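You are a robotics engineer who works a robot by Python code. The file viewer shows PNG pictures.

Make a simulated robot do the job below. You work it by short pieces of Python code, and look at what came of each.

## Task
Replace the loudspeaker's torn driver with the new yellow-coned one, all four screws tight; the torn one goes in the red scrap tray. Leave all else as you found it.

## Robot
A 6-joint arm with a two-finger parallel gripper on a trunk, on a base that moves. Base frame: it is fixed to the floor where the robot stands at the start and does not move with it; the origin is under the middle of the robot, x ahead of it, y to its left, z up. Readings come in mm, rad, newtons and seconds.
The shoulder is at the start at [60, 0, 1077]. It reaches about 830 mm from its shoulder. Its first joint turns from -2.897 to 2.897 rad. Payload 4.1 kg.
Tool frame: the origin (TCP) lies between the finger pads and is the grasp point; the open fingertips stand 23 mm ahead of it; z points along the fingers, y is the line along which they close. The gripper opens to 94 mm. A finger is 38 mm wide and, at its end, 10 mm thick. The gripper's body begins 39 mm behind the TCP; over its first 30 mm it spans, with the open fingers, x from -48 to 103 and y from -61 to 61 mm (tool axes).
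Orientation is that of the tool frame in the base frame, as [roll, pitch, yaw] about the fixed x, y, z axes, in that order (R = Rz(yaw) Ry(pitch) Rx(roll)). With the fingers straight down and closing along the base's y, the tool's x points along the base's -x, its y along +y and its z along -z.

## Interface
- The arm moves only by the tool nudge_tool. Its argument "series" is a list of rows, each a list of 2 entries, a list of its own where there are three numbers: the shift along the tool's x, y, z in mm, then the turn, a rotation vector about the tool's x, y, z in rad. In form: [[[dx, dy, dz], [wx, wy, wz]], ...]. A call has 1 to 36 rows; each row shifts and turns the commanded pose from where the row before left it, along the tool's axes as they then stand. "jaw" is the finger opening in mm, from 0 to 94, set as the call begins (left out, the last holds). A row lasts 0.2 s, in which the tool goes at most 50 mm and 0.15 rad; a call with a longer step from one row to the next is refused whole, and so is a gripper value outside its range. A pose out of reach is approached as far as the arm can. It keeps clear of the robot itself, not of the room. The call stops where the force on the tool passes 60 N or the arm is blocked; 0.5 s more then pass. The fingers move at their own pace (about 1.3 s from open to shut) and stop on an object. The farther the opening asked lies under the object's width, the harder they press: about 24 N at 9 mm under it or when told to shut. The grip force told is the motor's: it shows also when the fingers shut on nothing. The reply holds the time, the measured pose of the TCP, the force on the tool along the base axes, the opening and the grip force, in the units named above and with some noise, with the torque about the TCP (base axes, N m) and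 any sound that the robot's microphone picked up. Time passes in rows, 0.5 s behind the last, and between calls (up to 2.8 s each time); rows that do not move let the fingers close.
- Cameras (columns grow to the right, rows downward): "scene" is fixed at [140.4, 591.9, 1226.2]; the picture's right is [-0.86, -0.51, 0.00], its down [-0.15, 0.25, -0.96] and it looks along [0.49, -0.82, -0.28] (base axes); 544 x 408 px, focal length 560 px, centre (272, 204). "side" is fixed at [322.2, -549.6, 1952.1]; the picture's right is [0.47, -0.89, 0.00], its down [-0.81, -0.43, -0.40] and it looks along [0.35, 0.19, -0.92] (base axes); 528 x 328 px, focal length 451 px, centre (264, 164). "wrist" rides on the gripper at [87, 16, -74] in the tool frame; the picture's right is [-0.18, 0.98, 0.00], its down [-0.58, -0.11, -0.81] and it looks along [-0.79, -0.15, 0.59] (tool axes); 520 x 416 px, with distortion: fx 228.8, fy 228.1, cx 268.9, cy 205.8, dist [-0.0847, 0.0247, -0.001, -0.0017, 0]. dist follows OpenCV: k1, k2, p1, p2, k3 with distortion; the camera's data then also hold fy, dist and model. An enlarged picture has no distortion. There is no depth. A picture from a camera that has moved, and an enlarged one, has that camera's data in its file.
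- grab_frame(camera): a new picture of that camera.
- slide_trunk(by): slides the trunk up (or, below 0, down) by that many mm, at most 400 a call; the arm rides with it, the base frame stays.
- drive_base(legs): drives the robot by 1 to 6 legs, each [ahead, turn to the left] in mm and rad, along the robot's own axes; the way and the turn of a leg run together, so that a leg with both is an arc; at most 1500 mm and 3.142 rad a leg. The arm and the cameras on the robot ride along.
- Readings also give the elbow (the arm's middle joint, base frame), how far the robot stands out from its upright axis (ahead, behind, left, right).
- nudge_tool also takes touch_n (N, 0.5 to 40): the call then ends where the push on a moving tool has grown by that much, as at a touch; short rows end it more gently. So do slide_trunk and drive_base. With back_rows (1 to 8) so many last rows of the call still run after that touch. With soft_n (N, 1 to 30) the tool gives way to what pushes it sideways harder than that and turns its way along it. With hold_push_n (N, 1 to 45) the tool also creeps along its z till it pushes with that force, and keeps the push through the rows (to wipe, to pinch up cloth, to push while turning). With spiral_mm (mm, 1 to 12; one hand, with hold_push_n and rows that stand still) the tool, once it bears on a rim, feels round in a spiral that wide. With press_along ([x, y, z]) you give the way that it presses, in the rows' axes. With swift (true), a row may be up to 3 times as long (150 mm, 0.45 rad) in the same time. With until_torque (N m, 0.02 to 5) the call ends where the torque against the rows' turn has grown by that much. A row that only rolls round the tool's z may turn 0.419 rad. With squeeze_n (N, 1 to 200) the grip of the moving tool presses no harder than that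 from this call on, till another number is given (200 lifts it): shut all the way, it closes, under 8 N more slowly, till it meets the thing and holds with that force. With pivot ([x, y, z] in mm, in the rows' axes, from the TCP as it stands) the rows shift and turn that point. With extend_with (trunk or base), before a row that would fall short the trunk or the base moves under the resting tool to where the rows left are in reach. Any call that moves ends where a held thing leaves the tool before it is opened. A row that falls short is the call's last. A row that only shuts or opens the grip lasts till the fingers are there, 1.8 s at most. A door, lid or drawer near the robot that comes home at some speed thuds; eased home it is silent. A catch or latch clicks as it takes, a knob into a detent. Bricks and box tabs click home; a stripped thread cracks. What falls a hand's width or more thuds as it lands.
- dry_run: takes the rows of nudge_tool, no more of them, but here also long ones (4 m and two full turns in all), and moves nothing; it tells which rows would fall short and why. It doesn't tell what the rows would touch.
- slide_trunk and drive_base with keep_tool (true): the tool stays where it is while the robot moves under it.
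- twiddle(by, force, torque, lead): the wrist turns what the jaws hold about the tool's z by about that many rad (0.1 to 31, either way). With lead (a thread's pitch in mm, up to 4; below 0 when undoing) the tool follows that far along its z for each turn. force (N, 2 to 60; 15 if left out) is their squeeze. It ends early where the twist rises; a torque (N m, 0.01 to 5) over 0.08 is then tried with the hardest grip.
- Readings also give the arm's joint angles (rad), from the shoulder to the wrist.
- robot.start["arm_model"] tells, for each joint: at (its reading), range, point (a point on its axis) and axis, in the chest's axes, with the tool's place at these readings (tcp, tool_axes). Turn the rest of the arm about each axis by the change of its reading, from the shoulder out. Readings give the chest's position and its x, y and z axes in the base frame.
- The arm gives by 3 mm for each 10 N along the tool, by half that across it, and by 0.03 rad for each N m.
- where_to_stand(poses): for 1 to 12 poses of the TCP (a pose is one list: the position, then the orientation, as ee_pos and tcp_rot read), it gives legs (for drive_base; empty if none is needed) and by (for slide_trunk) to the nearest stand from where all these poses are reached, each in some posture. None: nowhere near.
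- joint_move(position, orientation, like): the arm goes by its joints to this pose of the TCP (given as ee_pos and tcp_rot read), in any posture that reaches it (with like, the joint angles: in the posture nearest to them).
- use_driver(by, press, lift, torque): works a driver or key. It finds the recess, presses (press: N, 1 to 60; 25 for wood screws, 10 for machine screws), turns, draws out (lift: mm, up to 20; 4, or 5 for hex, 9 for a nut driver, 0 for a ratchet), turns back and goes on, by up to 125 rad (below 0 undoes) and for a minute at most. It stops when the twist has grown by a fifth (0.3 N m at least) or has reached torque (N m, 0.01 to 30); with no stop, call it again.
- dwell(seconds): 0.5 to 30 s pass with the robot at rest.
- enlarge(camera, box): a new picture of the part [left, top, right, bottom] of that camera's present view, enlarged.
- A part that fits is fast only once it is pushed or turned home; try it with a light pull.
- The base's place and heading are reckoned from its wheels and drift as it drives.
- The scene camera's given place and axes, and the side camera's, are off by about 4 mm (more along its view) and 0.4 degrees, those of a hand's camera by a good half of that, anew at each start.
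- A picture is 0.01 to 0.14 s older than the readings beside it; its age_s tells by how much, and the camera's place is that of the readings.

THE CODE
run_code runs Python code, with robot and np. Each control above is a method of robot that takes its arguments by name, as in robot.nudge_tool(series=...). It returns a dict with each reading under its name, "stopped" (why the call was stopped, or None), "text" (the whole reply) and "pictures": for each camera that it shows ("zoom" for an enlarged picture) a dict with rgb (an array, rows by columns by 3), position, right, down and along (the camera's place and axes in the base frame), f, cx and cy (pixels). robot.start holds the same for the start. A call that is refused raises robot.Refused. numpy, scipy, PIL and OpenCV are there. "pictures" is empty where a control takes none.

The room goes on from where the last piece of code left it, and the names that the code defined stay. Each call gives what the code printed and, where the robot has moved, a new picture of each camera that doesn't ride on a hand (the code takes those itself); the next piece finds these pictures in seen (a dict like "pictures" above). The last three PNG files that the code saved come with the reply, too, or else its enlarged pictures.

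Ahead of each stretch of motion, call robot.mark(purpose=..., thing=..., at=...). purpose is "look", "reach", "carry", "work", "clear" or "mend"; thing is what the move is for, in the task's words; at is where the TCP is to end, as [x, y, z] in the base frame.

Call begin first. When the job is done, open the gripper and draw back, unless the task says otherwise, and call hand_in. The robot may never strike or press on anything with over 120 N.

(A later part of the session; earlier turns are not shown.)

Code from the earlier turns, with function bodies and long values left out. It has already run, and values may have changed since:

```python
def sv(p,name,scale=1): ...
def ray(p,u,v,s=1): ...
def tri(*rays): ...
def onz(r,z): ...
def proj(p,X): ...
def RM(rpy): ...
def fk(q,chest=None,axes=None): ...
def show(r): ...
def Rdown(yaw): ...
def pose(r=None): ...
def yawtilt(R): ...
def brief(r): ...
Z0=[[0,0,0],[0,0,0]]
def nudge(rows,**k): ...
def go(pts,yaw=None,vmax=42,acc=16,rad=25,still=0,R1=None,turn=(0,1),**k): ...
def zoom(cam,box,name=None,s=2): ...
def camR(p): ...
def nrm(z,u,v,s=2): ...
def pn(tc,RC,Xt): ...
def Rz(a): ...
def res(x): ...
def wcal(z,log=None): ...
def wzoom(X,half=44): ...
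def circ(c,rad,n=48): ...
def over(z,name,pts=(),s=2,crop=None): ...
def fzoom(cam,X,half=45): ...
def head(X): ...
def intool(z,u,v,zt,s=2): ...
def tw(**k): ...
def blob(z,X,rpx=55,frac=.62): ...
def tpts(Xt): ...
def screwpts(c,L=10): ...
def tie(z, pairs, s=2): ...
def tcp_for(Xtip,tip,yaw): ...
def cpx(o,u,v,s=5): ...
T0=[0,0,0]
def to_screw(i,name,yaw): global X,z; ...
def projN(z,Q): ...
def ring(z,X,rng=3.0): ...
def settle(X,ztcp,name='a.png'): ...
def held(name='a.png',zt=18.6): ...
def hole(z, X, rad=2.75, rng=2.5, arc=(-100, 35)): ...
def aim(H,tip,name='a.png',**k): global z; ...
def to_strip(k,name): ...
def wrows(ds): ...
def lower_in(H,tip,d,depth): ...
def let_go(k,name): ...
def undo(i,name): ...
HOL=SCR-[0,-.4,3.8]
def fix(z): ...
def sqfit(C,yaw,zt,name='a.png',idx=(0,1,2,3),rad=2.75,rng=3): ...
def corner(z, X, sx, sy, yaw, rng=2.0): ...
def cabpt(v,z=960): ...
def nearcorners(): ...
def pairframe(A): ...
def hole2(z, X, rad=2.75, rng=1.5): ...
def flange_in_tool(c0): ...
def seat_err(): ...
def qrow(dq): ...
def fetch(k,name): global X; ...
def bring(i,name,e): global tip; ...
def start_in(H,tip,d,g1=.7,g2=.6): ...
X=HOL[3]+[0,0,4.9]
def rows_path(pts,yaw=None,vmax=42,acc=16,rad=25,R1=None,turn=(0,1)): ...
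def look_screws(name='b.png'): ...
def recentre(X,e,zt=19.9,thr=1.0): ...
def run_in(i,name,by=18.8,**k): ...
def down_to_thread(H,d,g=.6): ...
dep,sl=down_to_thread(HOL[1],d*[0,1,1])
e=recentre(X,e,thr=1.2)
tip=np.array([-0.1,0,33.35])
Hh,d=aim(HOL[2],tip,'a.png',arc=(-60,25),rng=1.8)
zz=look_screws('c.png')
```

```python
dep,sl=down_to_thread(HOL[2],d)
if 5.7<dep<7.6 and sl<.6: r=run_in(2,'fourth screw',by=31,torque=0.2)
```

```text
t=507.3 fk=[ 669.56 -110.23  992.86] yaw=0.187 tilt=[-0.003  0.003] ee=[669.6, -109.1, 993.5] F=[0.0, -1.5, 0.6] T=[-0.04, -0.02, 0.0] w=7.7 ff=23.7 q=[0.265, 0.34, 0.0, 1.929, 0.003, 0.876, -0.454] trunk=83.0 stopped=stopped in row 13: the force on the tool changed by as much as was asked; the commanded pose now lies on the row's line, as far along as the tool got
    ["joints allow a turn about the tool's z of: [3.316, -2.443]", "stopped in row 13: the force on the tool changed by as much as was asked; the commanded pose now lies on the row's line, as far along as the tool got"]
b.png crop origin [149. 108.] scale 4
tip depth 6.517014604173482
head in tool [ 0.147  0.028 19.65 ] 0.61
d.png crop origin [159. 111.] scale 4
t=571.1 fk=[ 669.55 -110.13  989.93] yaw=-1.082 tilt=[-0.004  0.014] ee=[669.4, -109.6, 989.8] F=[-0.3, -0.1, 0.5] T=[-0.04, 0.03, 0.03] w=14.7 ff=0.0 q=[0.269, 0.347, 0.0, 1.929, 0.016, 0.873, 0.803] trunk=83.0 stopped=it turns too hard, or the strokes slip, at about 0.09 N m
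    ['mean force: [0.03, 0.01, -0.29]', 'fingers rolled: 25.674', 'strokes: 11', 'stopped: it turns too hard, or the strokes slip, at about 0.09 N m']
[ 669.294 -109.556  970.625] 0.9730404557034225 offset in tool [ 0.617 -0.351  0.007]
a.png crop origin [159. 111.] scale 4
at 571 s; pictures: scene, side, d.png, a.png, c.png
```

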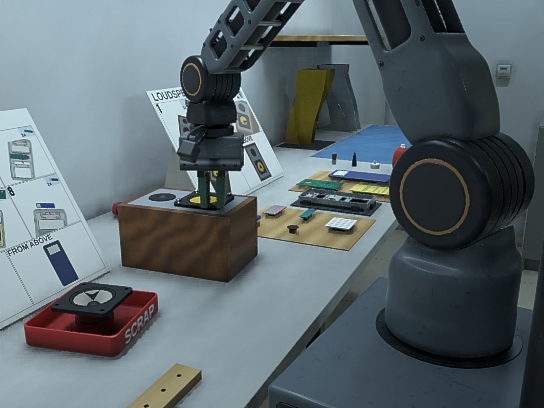

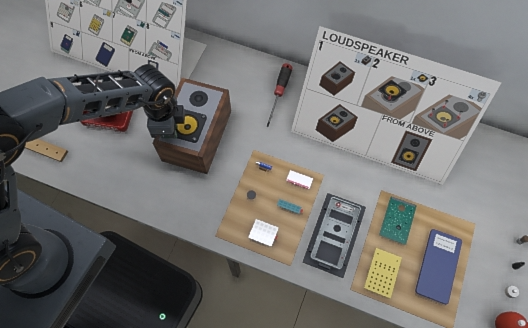

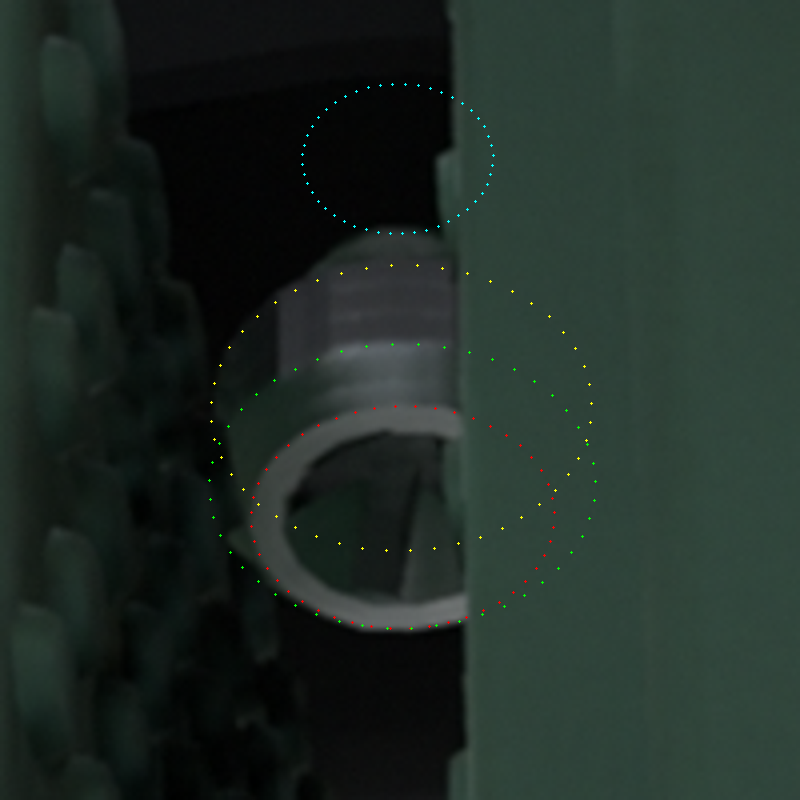

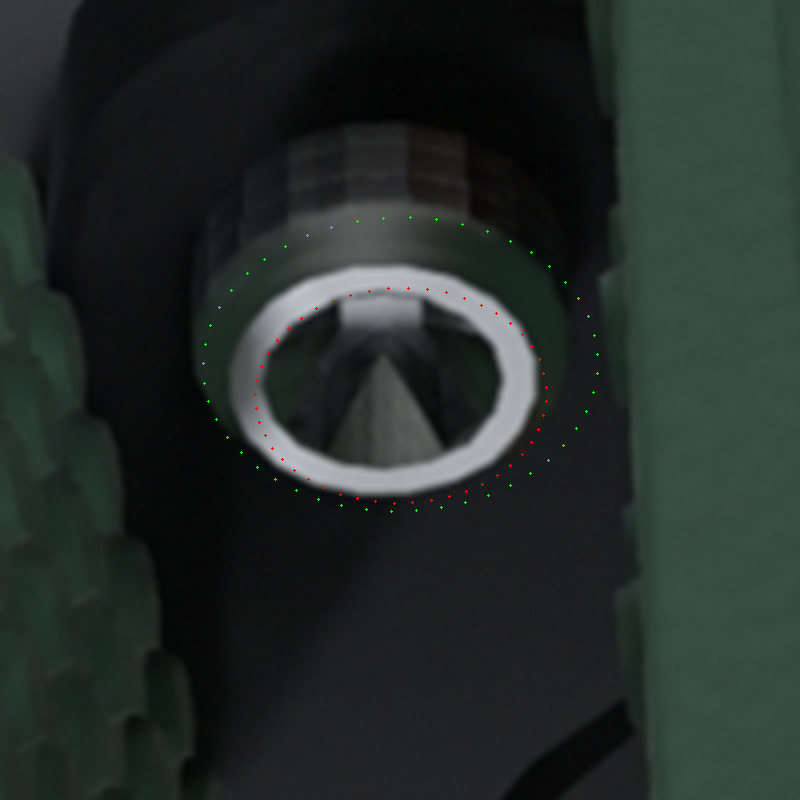

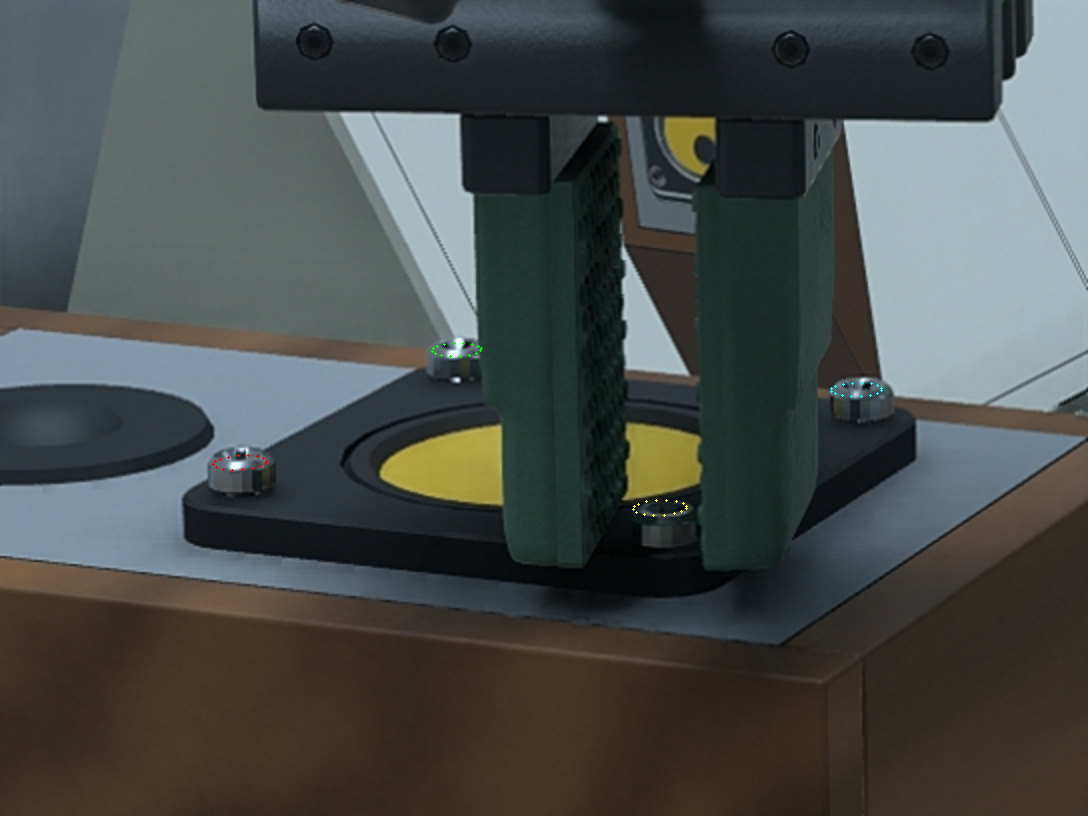

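```python
def last_turn(i,steps=(0.04,0.1,0.12,0.12,0.08)):
    X=HOL[i]+[0,0,3.8]
    nudge([Z0],jaw=0)
    z=wzoom(X);over(z,'a.png',[],s=4,crop=(X,100))
    nudge([[T0,[0,0,a]] for a in steps])
    z=wzoom(X);over(z,'b.png',[],s=4,crop=(X,100))
last_turn(2)
```

```text
t=571.7 fk=[ 669.55 -110.13  989.93] yaw=-1.082 tilt=[-0.004  0.014] ee=[669.3, -109.6, 989.9] F=[0.0, -0.3, 0.3] T=[-0.03, 0.04, -0.02] w=7.6 ff=24.1 q=[0.269, 0.347, 0.0, 1.929, 0.016, 0.873, 0.803] trunk=83.0 stopped=None
    ['mean force: [0.17, -0.12, 0.31]', "joints allow a turn about the tool's z of: [2.094, -3.665]"]
a.png crop origin [159. 111.] scale 4
t=573.1 fk=[ 670.   -110.13  990.07] yaw=-1.538 tilt=[0.    0.013] ee=[669.5, -109.3, 989.9] F=[-0.2, -0.7, 0.1] T=[-0.01, 0.0, 0.04] w=7.7 ff=24.1 q=[0.269, 0.346, 0.0, 1.93, 0.017, 0.869, 1.258] trunk=83.0 stopped=None
    ["joints allow a turn about the tool's z of: [1.745, -4.189]"]
b.png crop origin [159. 110.] scale 4
at 573 s; pictures: scene, side, a.png, b.png
```

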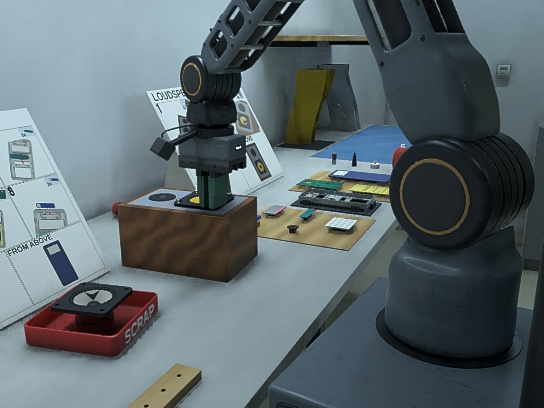

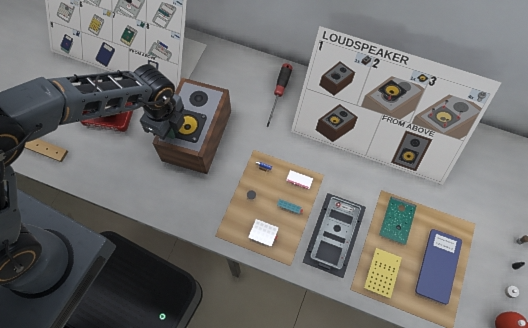

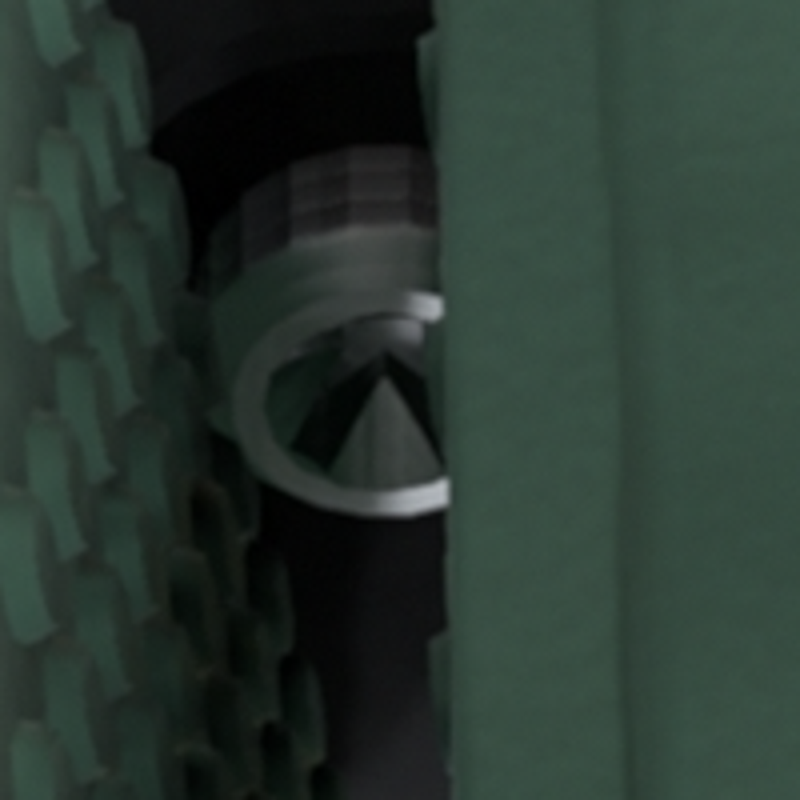

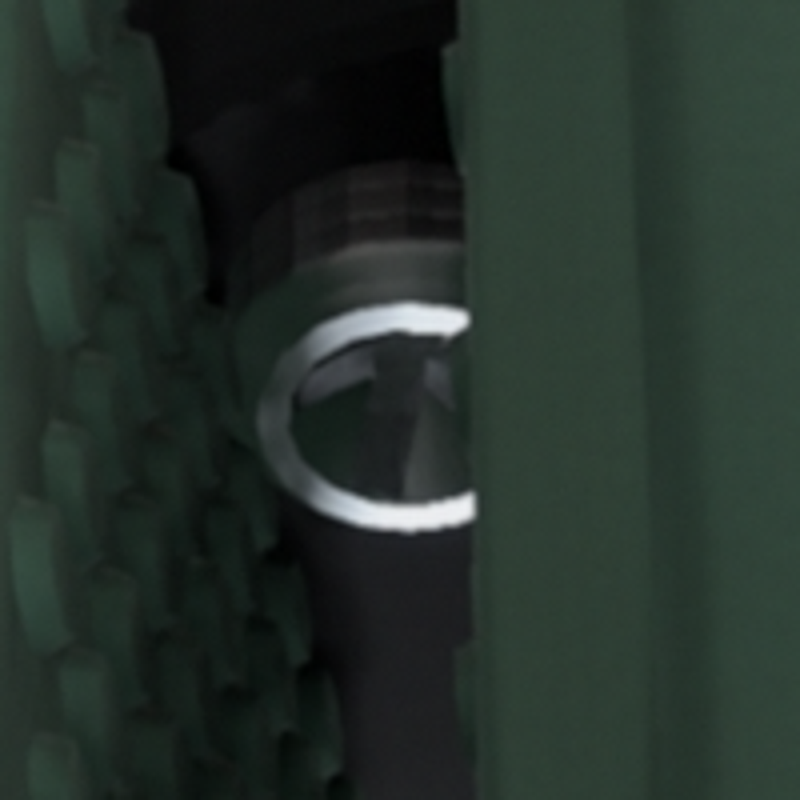

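```python
def tighten(i,name,proud,yaw=0.1):
    X=HOL[i]+[-.1,0,3.8+proud];p,R=pose()
    robot.mark(purpose='reach',thing=name,at=[round(X[0]),round(X[1]),991])
    go([[p[0],p[1],1008],[X[0],X[1],1008],[X[0],X[1],997]],yaw=yaw,jaw=18,rad=9,turn=(0.07,0.97))
    Xs,e,dz=settle(X,989.9+proud,'b.png')
    e=recentre(X,e,zt=20.1,thr=1.2)
    assert e[2]<21.2 and np.hypot(*e[:2])<1.4
    robot.mark(purpose='work',thing=name,at=[round(X[0]),round(X[1]),990])
    r=tw(by=16,force=24,lead=0.8,torque=0.2)
    X=HOL[i]+[0,0,3.8];z=wzoom(X);over(z,'a.png',head(X),s=4,crop=(X,100));look_screws('c.png')
    return r
robot.mark(purpose='clear',thing='fourth screw',at=[670,-110,1005])
nudge([Z0],jaw=18)
r=tighten(1,'third screw',0.9)
```

```text
t=573.9 fk=[ 670.   -110.13  990.07] yaw=-1.540 tilt=[0.    0.013] ee=[669.5, -109.2, 989.8] F=[-1.0, 0.5, 0.0] T=[0.0, 0.01, -0.01] w=17.6 ff=0.0 q=[0.269, 0.346, 0.0, 1.93, 0.017, 0.869, 1.26] trunk=83.0 stopped=None
    ['mean force: [0.21, 0.02, -0.16]', "joints allow a turn about the tool's z of: [1.745, -4.189]"]
t=577.4 fk=[ 743.97 -161.33  996.96] yaw=0.100 tilt=[-0.004  0.009] ee=[744.1, -160.0, 997.1] F=[-0.7, 0.3, -0.2] T=[-0.04, 0.0, 0.0] w=17.6 ff=0.0 q=[0.326, 0.574, 0.0, 1.546, 0.009, 1.028, -0.431] trunk=83.0 stopped=None
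    ["joints allow a turn about the tool's z of: [3.316, -2.443]"]
ring [ 744.624 -161.573  970.725] 0.84
t=578.4 fk=[ 745.42 -161.34  990.56] yaw=0.100 tilt=[0.002 0.001] ee=[745.6, -159.7, 991.0] F=[-0.5, 0.4, 0.3] T=[0.02, 0.03, 0.01] w=17.6 ff=0.0 q=[0.323, 0.583, 0.0, 1.552, 0.002, 1.005, -0.424] trunk=83.0 stopped=None
    ["joints allow a turn about the tool's z of: [3.316, -2.443]"]
ring [ 744.884 -161.543  970.725] 0.96 in tool [ 0.596 -0.162 19.838]
b.png crop origin [160. 113.] scale 4
t=630.1 fk=[ 744.74 -160.71  990.16] yaw=-1.223 tilt=[ 0.003 -0.009] ee=[745.3, -159.7, 989.8] F=[0.1, 0.2, 0.3] T=[0.02, 0.03, -0.01] w=15.5 ff=0.0 q=[0.319, 0.579, 0.0, 1.56, -0.009, 0.997, 0.909] trunk=83.0 stopped=it turns too hard, or the strokes slip, at about 0.09 N m
    ['mean force: [0.1, 0.15, -0.02]', 'fingers rolled: 13.195', 'strokes: 11', 'stopped: it turns too hard, or the strokes slip, at about 0.09 N m']
a.png crop origin [159. 111.] scale 4
at 630 s; pictures: scene, side, b.png, a.png, c.png
```

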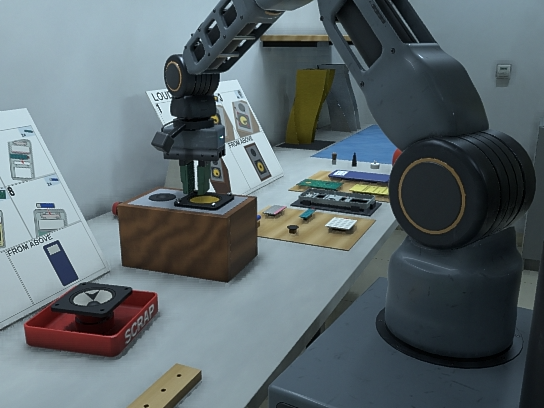

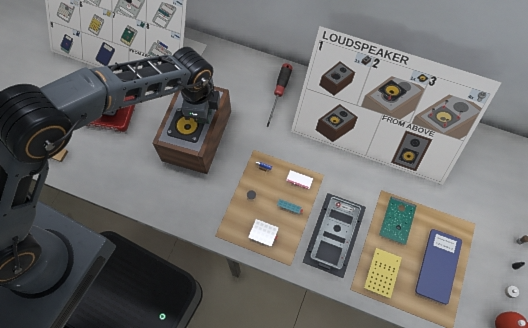

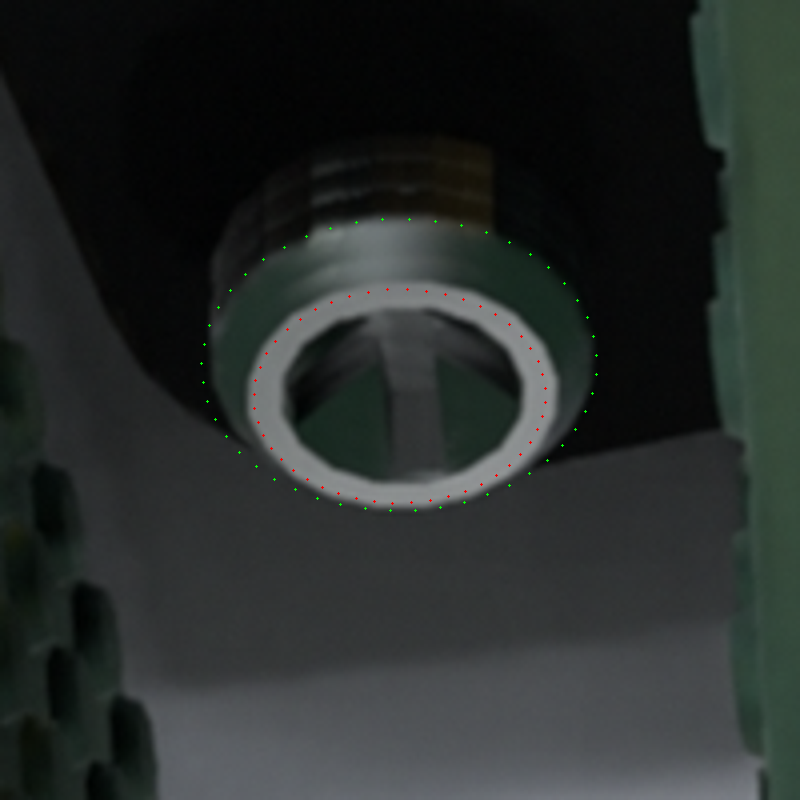

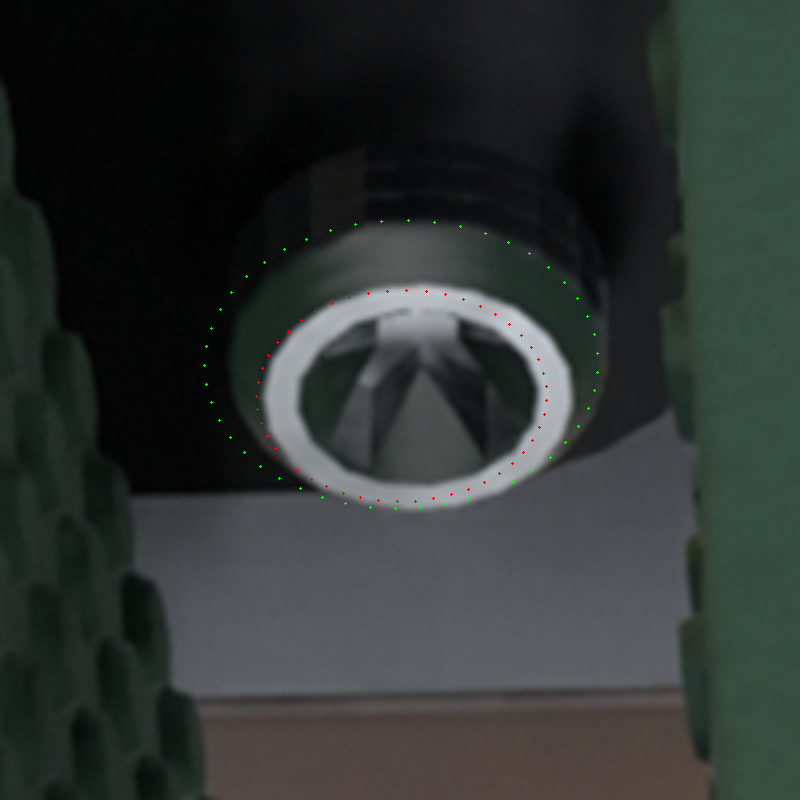

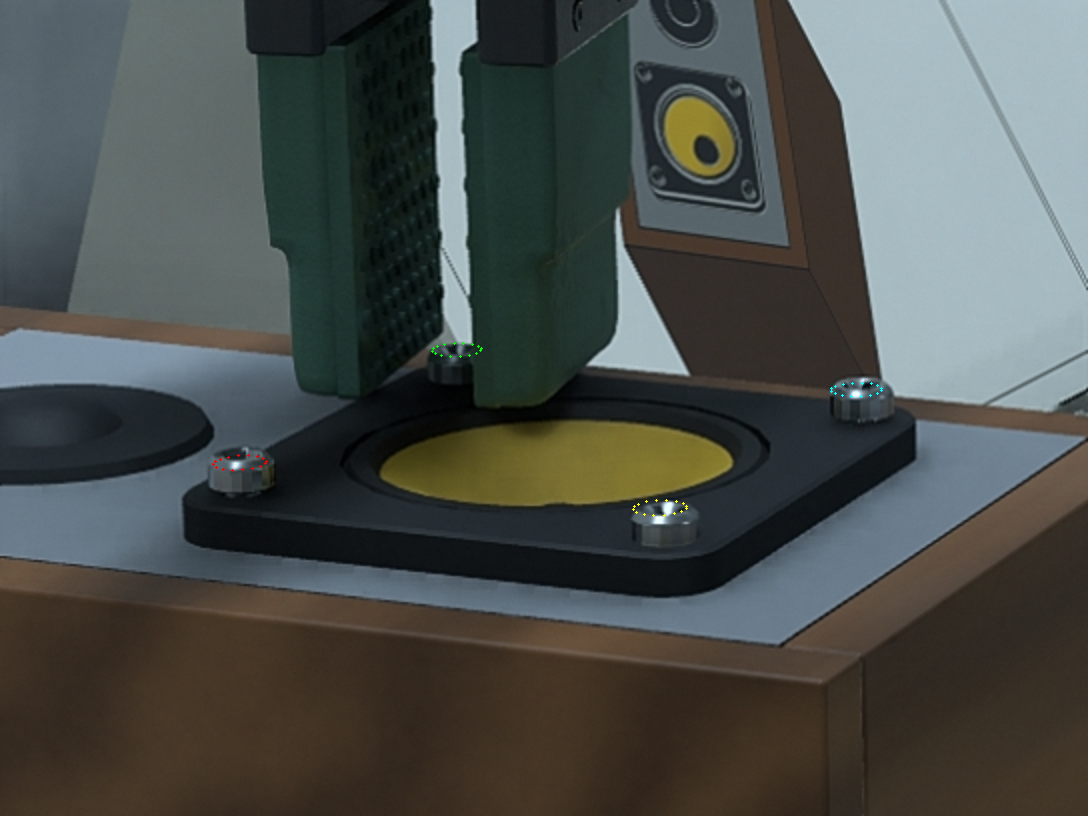

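```python
def tighten(i,name,proud,by,yaw=0.1):
    X=HOL[i]+[-.1,0,3.8+proud];p,R=pose()
    robot.mark(purpose='reach',thing=name,at=[round(X[0]),round(X[1]),991])
    go([[p[0],p[1],1008],[X[0],X[1],1008],[X[0],X[1],997]],yaw=yaw,jaw=18.5,rad=9,turn=(0.07,0.97))
    Xs,e,dz=settle(X,989.9+proud,'b.png')
    e=recentre(X,e,zt=20.1,thr=1.2)
    assert e[2]<21.2 and np.hypot(*e[:2])<1.4
    robot.mark(purpose='work',thing=name,at=[round(X[0]),round(X[1]),990])
    r=tw(by=by,force=24,lead=0.8,torque=0.2)
    X=HOL[i]+[0,0,3.8];z=wzoom(X);over(z,'a.png',head(X),s=4,crop=(X,100));look_screws('c.png')
    return r
r=tighten(0,'second screw',1.1,9.4)
```

```text
t=633.1 fk=[732.39 -98.   997.15] yaw=0.103 tilt=[ 0.    -0.003] ee=[731.7, -96.5, 997.4] F=[0.1, -0.8, -0.4] T=[-0.01, 0.0, 0.02] w=18.5 ff=0.1 q=[0.204, 0.49, 0.0, 1.682, -0.003, 0.969, -0.305] trunk=83.0 stopped=None
    ["joints allow a turn about the tool's z of: [3.316, -2.618]"]
ring [732.278 -97.849 970.925] 0.84
t=634.1 fk=[731.41 -98.77 991.14] yaw=0.101 tilt=[ 0.    -0.003] ee=[730.5, -97.3, 991.5] F=[-0.1, 0.6, 0.0] T=[0.02, 0.0, -0.03] w=18.5 ff=0.1 q=[0.206, 0.497, 0.0, 1.691, -0.003, 0.953, -0.305] trunk=83.0 stopped=None
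    ["joints allow a turn about the tool's z of: [3.316, -2.618]"]
ring [732.688 -98.409 970.925] 0.99 in tool [-1.314  0.28  20.217]
b.png crop origin [153. 114.] scale 4
t=634.7 fk=[732.6  -98.04 990.71] yaw=0.102 tilt=[-0.001 -0.002] ee=[733.6, -95.9, 992.0] F=[0.2, 0.1, -0.5] T=[-0.02, 0.04, 0.0] w=18.5 ff=0.0 q=[0.204, 0.501, 0.0, 1.686, -0.003, 0.955, -0.304] trunk=83.0 stopped=None
    ["joints allow a turn about the tool's z of: [3.316, -2.618]"]
ring [732.088 -98.149 970.925] 0.97 in tool [ 0.494 -0.011 19.789]
t=657.7 fk=[732.33 -98.03 989.97] yaw=0.130 tilt=[ 0.007 -0.01 ] ee=[733.4, -97.4, 989.2] F=[0.9, -0.4, -0.3] T=[-0.01, -0.03, 0.01] w=14.5 ff=0.1 q=[0.202, 0.497, 0.0, 1.695, -0.01, 0.941, -0.326] trunk=83.0 stopped=None
    ['mean force: [-0.1, 0.09, -0.09]', 'fingers rolled: 9.407', 'strokes: 5']
a.png crop origin [159. 110.] scale 4
at 658 s; pictures: scene, side, b.png, a.png, c.png
```

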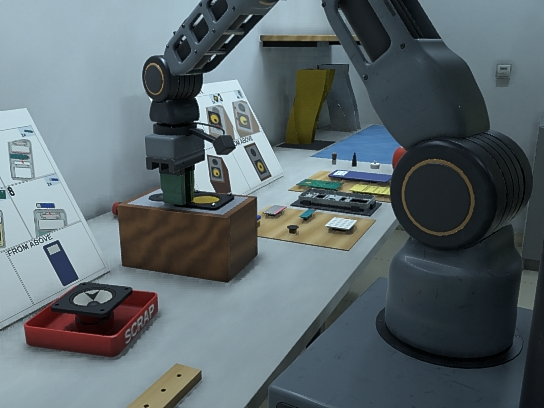

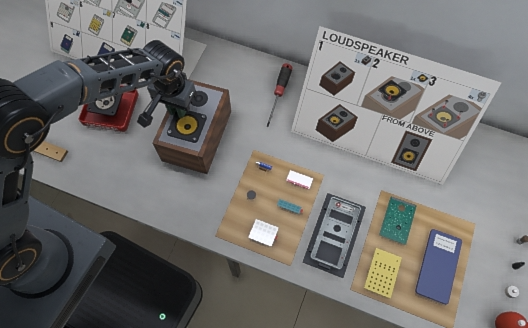

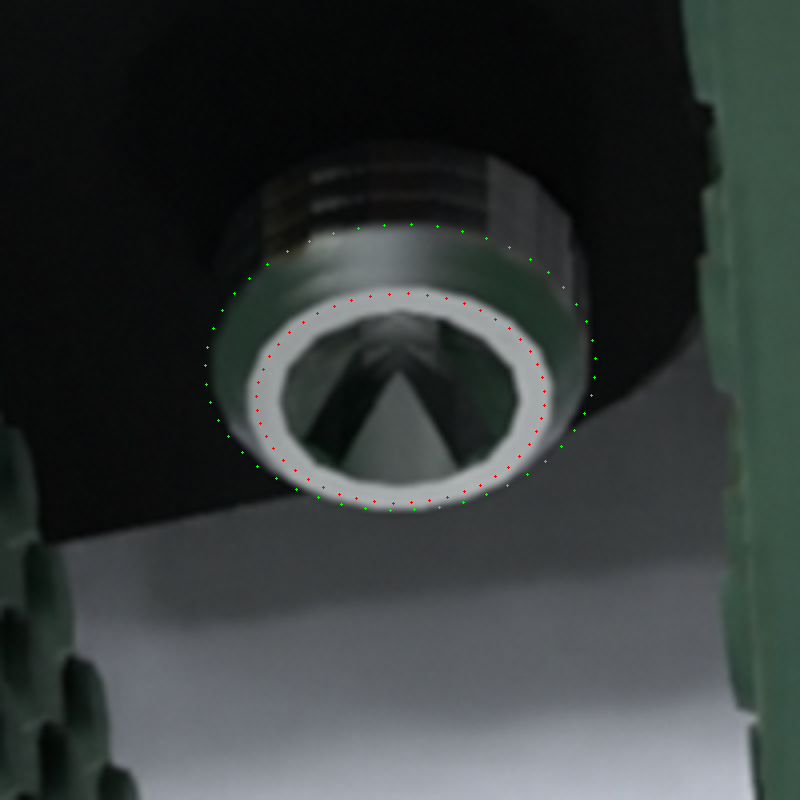

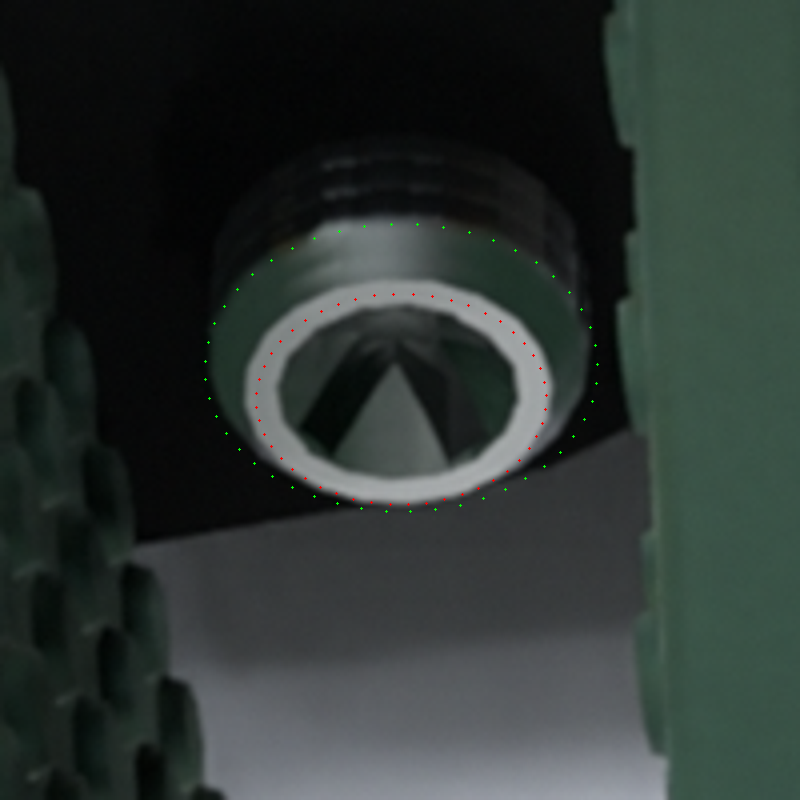

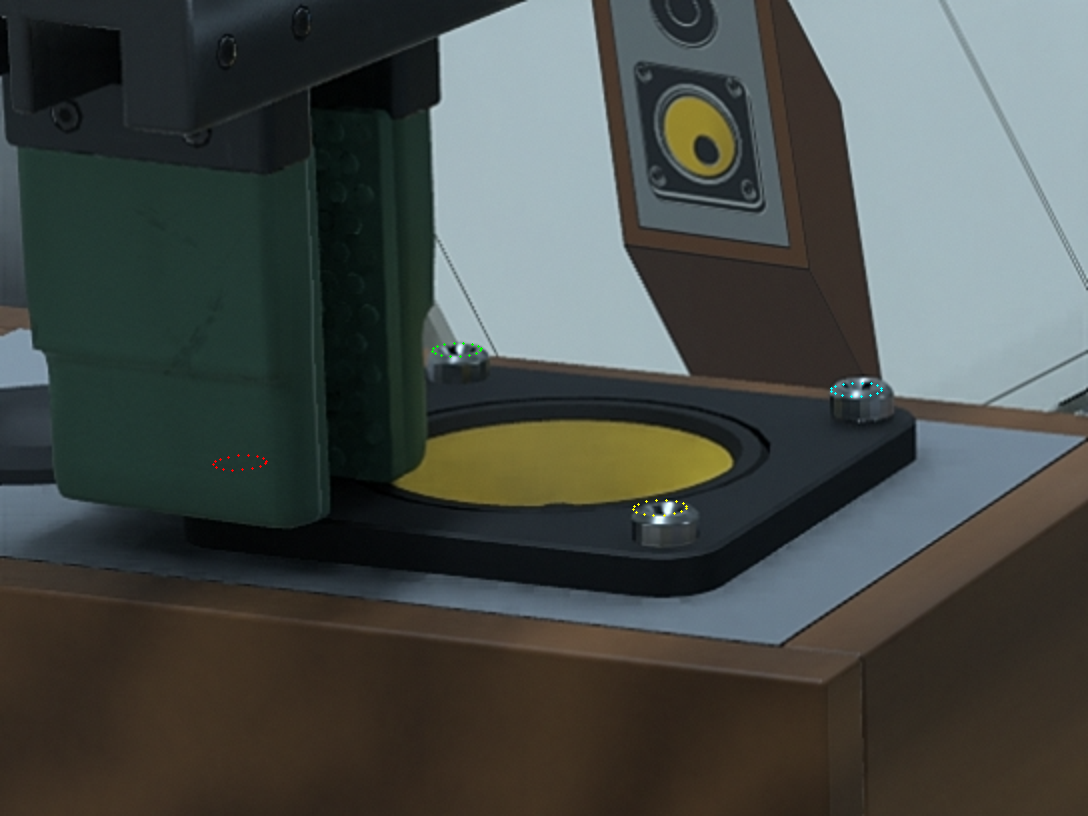

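```python
last_turn(0,steps=(0.05,0.13,0.17,0.17,0.15,0.1))
```

```text
t=658.3 fk=[732.33 -98.03 989.97] yaw=0.130 tilt=[ 0.007 -0.01 ] ee=[733.4, -97.4, 989.1] F=[-0.6, 0.1, -0.4] T=[-0.02, 0.04, 0.02] w=7.7 ff=24.3 q=[0.202, 0.497, 0.0, 1.695, -0.01, 0.941, -0.326] trunk=83.0 stopped=None
    ['mean force: [-0.05, -0.26, 0.07]', "joints allow a turn about the tool's z of: [3.316, -2.618]"]
a.png crop origin [159. 110.] scale 4
t=659.9 fk=[733.05 -98.58 989.77] yaw=-0.642 tilt=[-0.001 -0.013] ee=[733.8, -97.4, 989.3] F=[-0.5, 1.0, 0.4] T=[-0.01, 0.0, 0.08] w=7.7 ff=24.2 q=[0.201, 0.503, 0.0, 1.686, -0.016, 0.951, 0.45] trunk=83.0 stopped=None
    ["joints allow a turn about the tool's z of: [2.443, -3.316]"]
b.png crop origin [159. 111.] scale 4
at 660 s; pictures: scene, side, a.png, b.png
```

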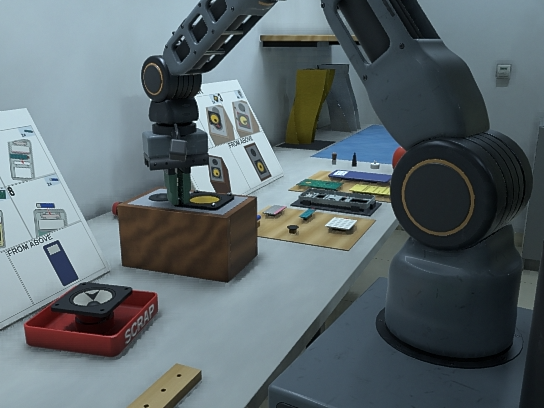

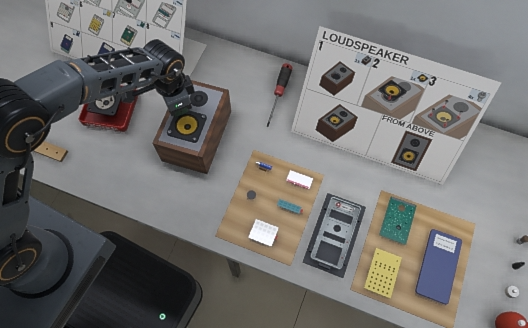

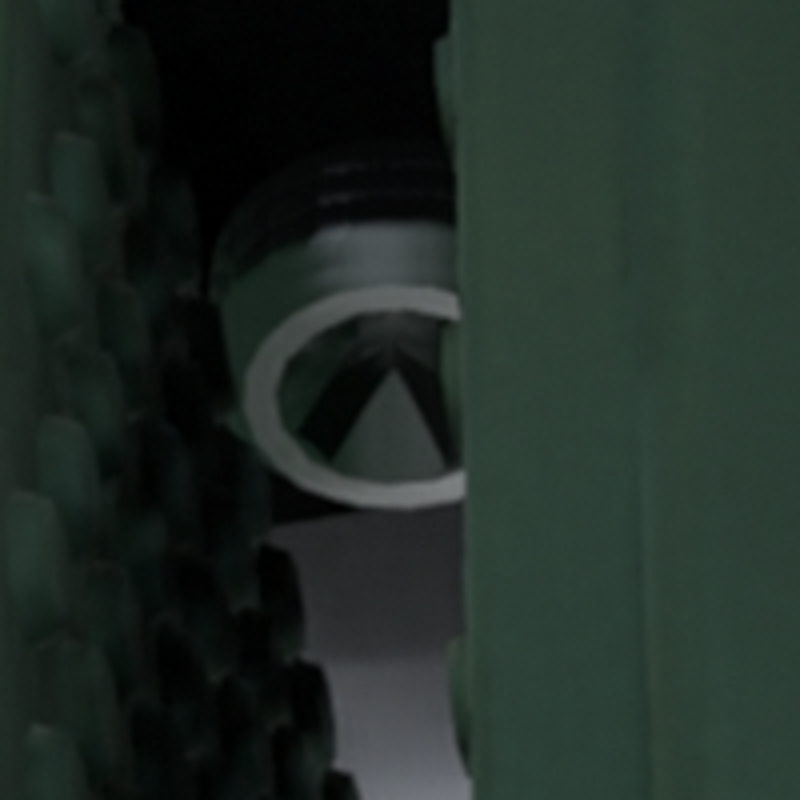

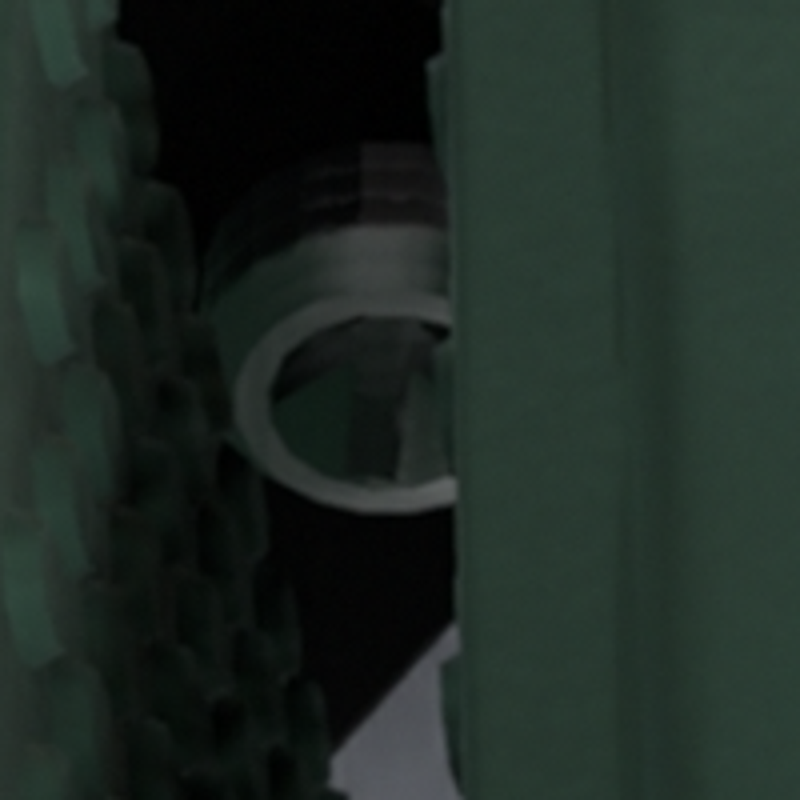

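```python
robot.mark(purpose='clear',thing='second screw',at=[733,-98,1005])
nudge([Z0],jaw=18.5)
r=tighten(3,'first screw',0.7,7.9)
```

```text
t=660.6 fk=[733.25 -98.82 989.88] yaw=-0.643 tilt=[-0.002 -0.011] ee=[734.3, -98.5, 989.7] F=[0.3, -0.5, 0.1] T=[-0.05, 0.04, 0.0] w=18.4 ff=0.0 q=[0.202, 0.504, 0.0, 1.684, -0.014, 0.953, 0.449] trunk=83.0 stopped=None
    ['mean force: [-0.28, 0.92, 0.34]', "joints allow a turn about the tool's z of: [2.443, -3.316]"]
t=662.8 fk=[ 681.53 -171.36  996.16] yaw=0.106 tilt=[ 0.003 -0.005] ee=[681.5, -169.7, 996.3] F=[0.7, -0.1, -0.3] T=[0.02, 0.03, 0.0] w=18.4 ff=0.1 q=[0.387, 0.414, 0.0, 1.805, -0.005, 0.918, -0.49] trunk=83.0 stopped=None
    ["joints allow a turn about the tool's z of: [3.491, -2.443]"]
ring [ 681.501 -172.789  970.525] 0.76
t=663.6 fk=[ 680.87 -174.    991.7 ] yaw=0.102 tilt=[ 0.004 -0.006] ee=[681.9, -172.7, 991.5] F=[1.5, 0.0, -0.3] T=[-0.04, 0.01, -0.03] w=18.4 ff=0.1 q=[0.393, 0.422, 0.0, 1.808, -0.005, 0.906, -0.492] trunk=83.0 stopped=None
    ["joints allow a turn about the tool's z of: [3.491, -2.443]"]
ring [ 681.841 -173.579  970.525] 0.96 in tool [-0.941  0.455 21.172]
b.png crop origin [151. 114.] scale 4
t=664.1 fk=[ 681.89 -173.45  990.47] yaw=0.102 tilt=[ 0.004 -0.006] ee=[682.0, -172.1, 990.0] F=[-0.6, -0.5, 0.4] T=[0.03, -0.05, 0.01] w=18.4 ff=0.0 q=[0.391, 0.426, 0.0, 1.806, -0.005, 0.904, -0.49] trunk=83.0 stopped=None
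    ["joints allow a turn about the tool's z of: [3.491, -2.443]"]
ring [ 681.911 -173.359  970.525] 0.97 in tool [ 0.029  0.208 19.948]
t=682.3 fk=[ 681.87 -173.07  989.86] yaw=-1.521 tilt=[-0.    -0.008] ee=[682.1, -172.4, 989.9] F=[-0.1, -0.1, -0.7] T=[0.0, -0.02, 0.01] w=14.8 ff=0.0 q=[0.389, 0.428, 0.0, 1.805, -0.009, 0.906, 1.138] trunk=83.0 stopped=None
    ['mean force: [-0.28, -0.17, 0.05]', 'fingers rolled: 7.906', 'strokes: 4']
a.png crop origin [159. 111.] scale 4
at 682 s; pictures: scene, side, b.png, a.png, c.png
```

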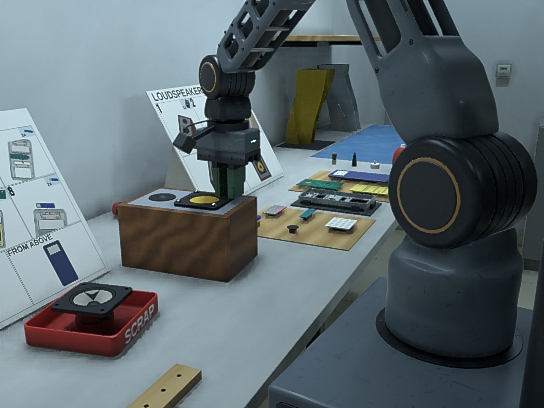

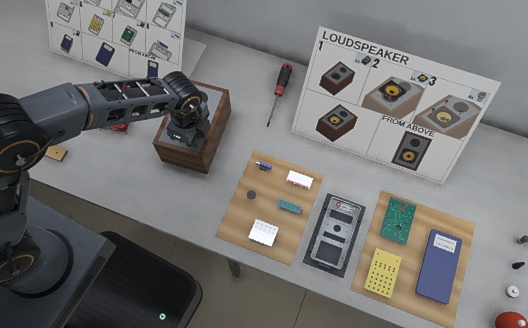

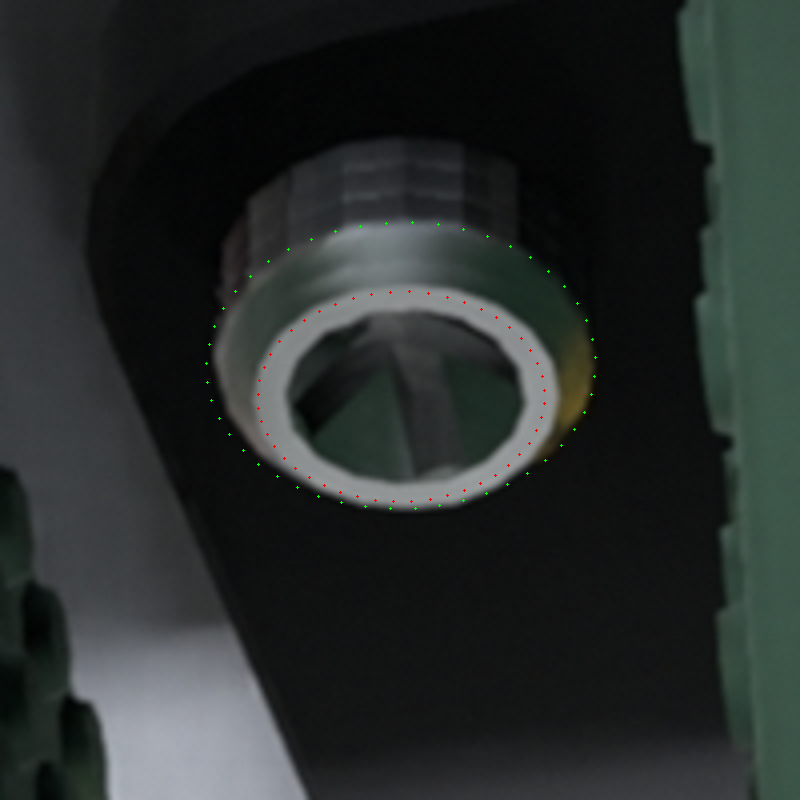

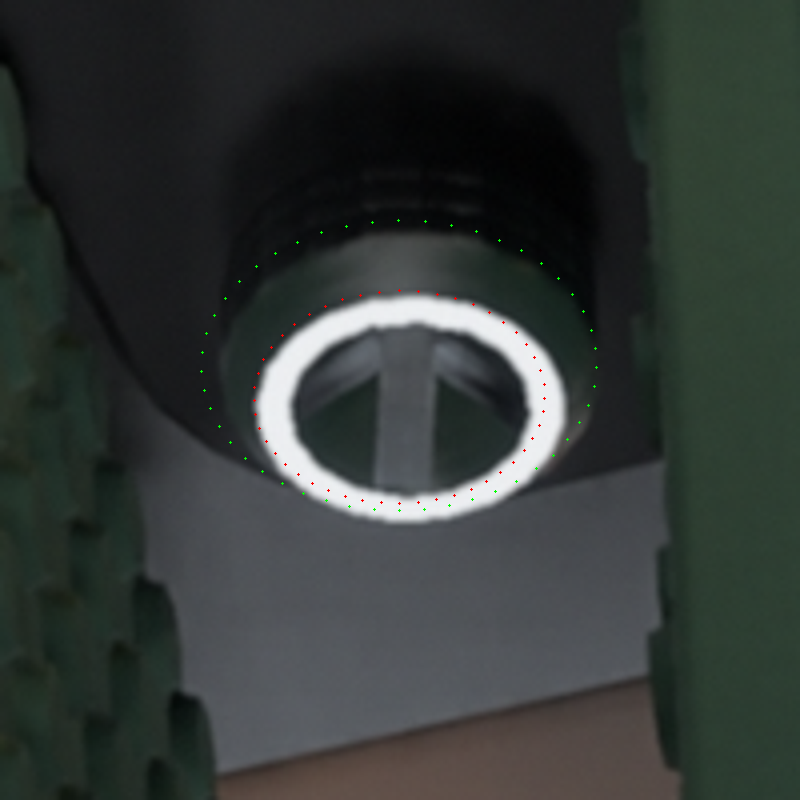

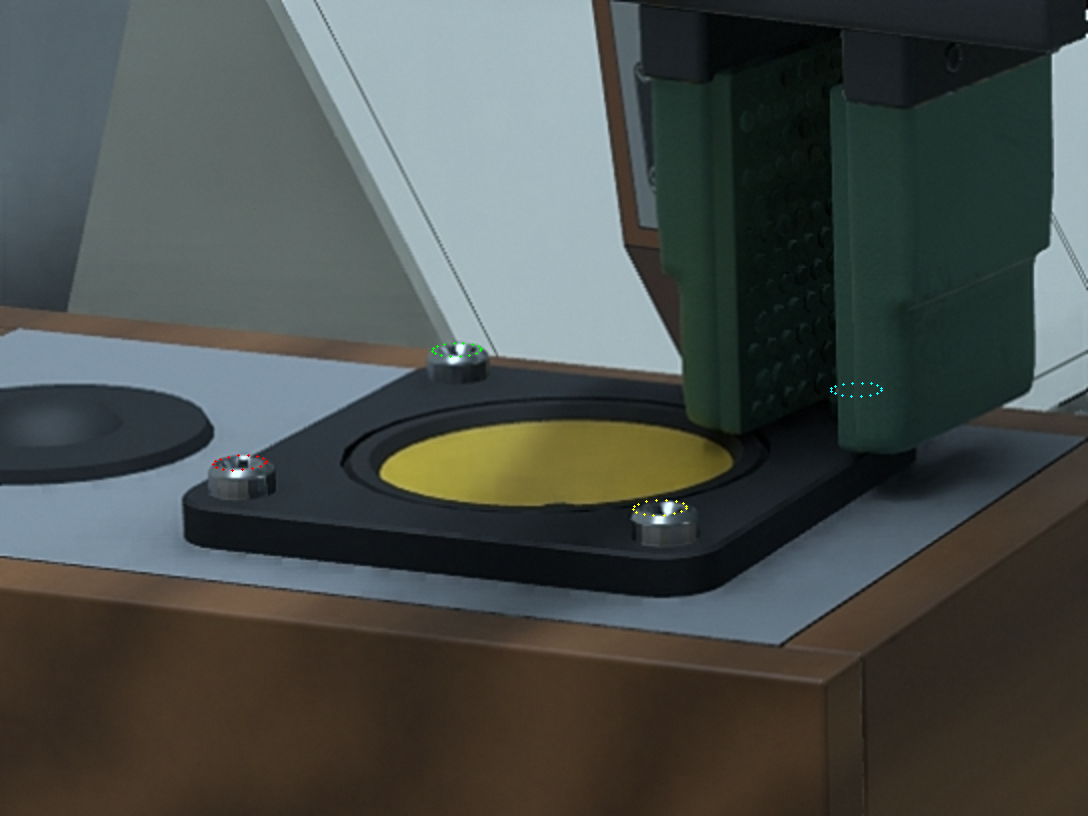

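```python
last_turn(3,steps=(0.05,0.13,0.17,0.17,0.15,0.1))
```

```text
t=682.9 fk=[ 681.87 -173.07  989.86] yaw=-1.521 tilt=[-0.    -0.008] ee=[682.1, -172.4, 990.0] F=[-0.2, -0.6, -0.3] T=[-0.02, -0.03, -0.01] w=7.7 ff=24.1 q=[0.389, 0.428, 0.0, 1.805, -0.009, 0.906, 1.138] trunk=83.0 stopped=None
    ['mean force: [-0.33, 0.02, 0.21]', "joints allow a turn about the tool's z of: [1.745, -4.014]"]
a.png crop origin [159. 111.] scale 4
t=684.5 fk=[ 681.64 -173.88  989.98] yaw=-2.289 tilt=[-0.    -0.002] ee=[682.0, -172.9, 990.0] F=[-0.1, 0.5, 4.0] T=[0.0, -0.03, 0.07] w=7.7 ff=24.3 q=[0.393, 0.429, 0.0, 1.803, -0.002, 0.909, 1.897] trunk=83.0 stopped=None
    ["joints allow a turn about the tool's z of: [1.047, -4.887]"]
b.png crop origin [159. 111.] scale 4
at 684 s; pictures: scene, side, a.png, b.png
```

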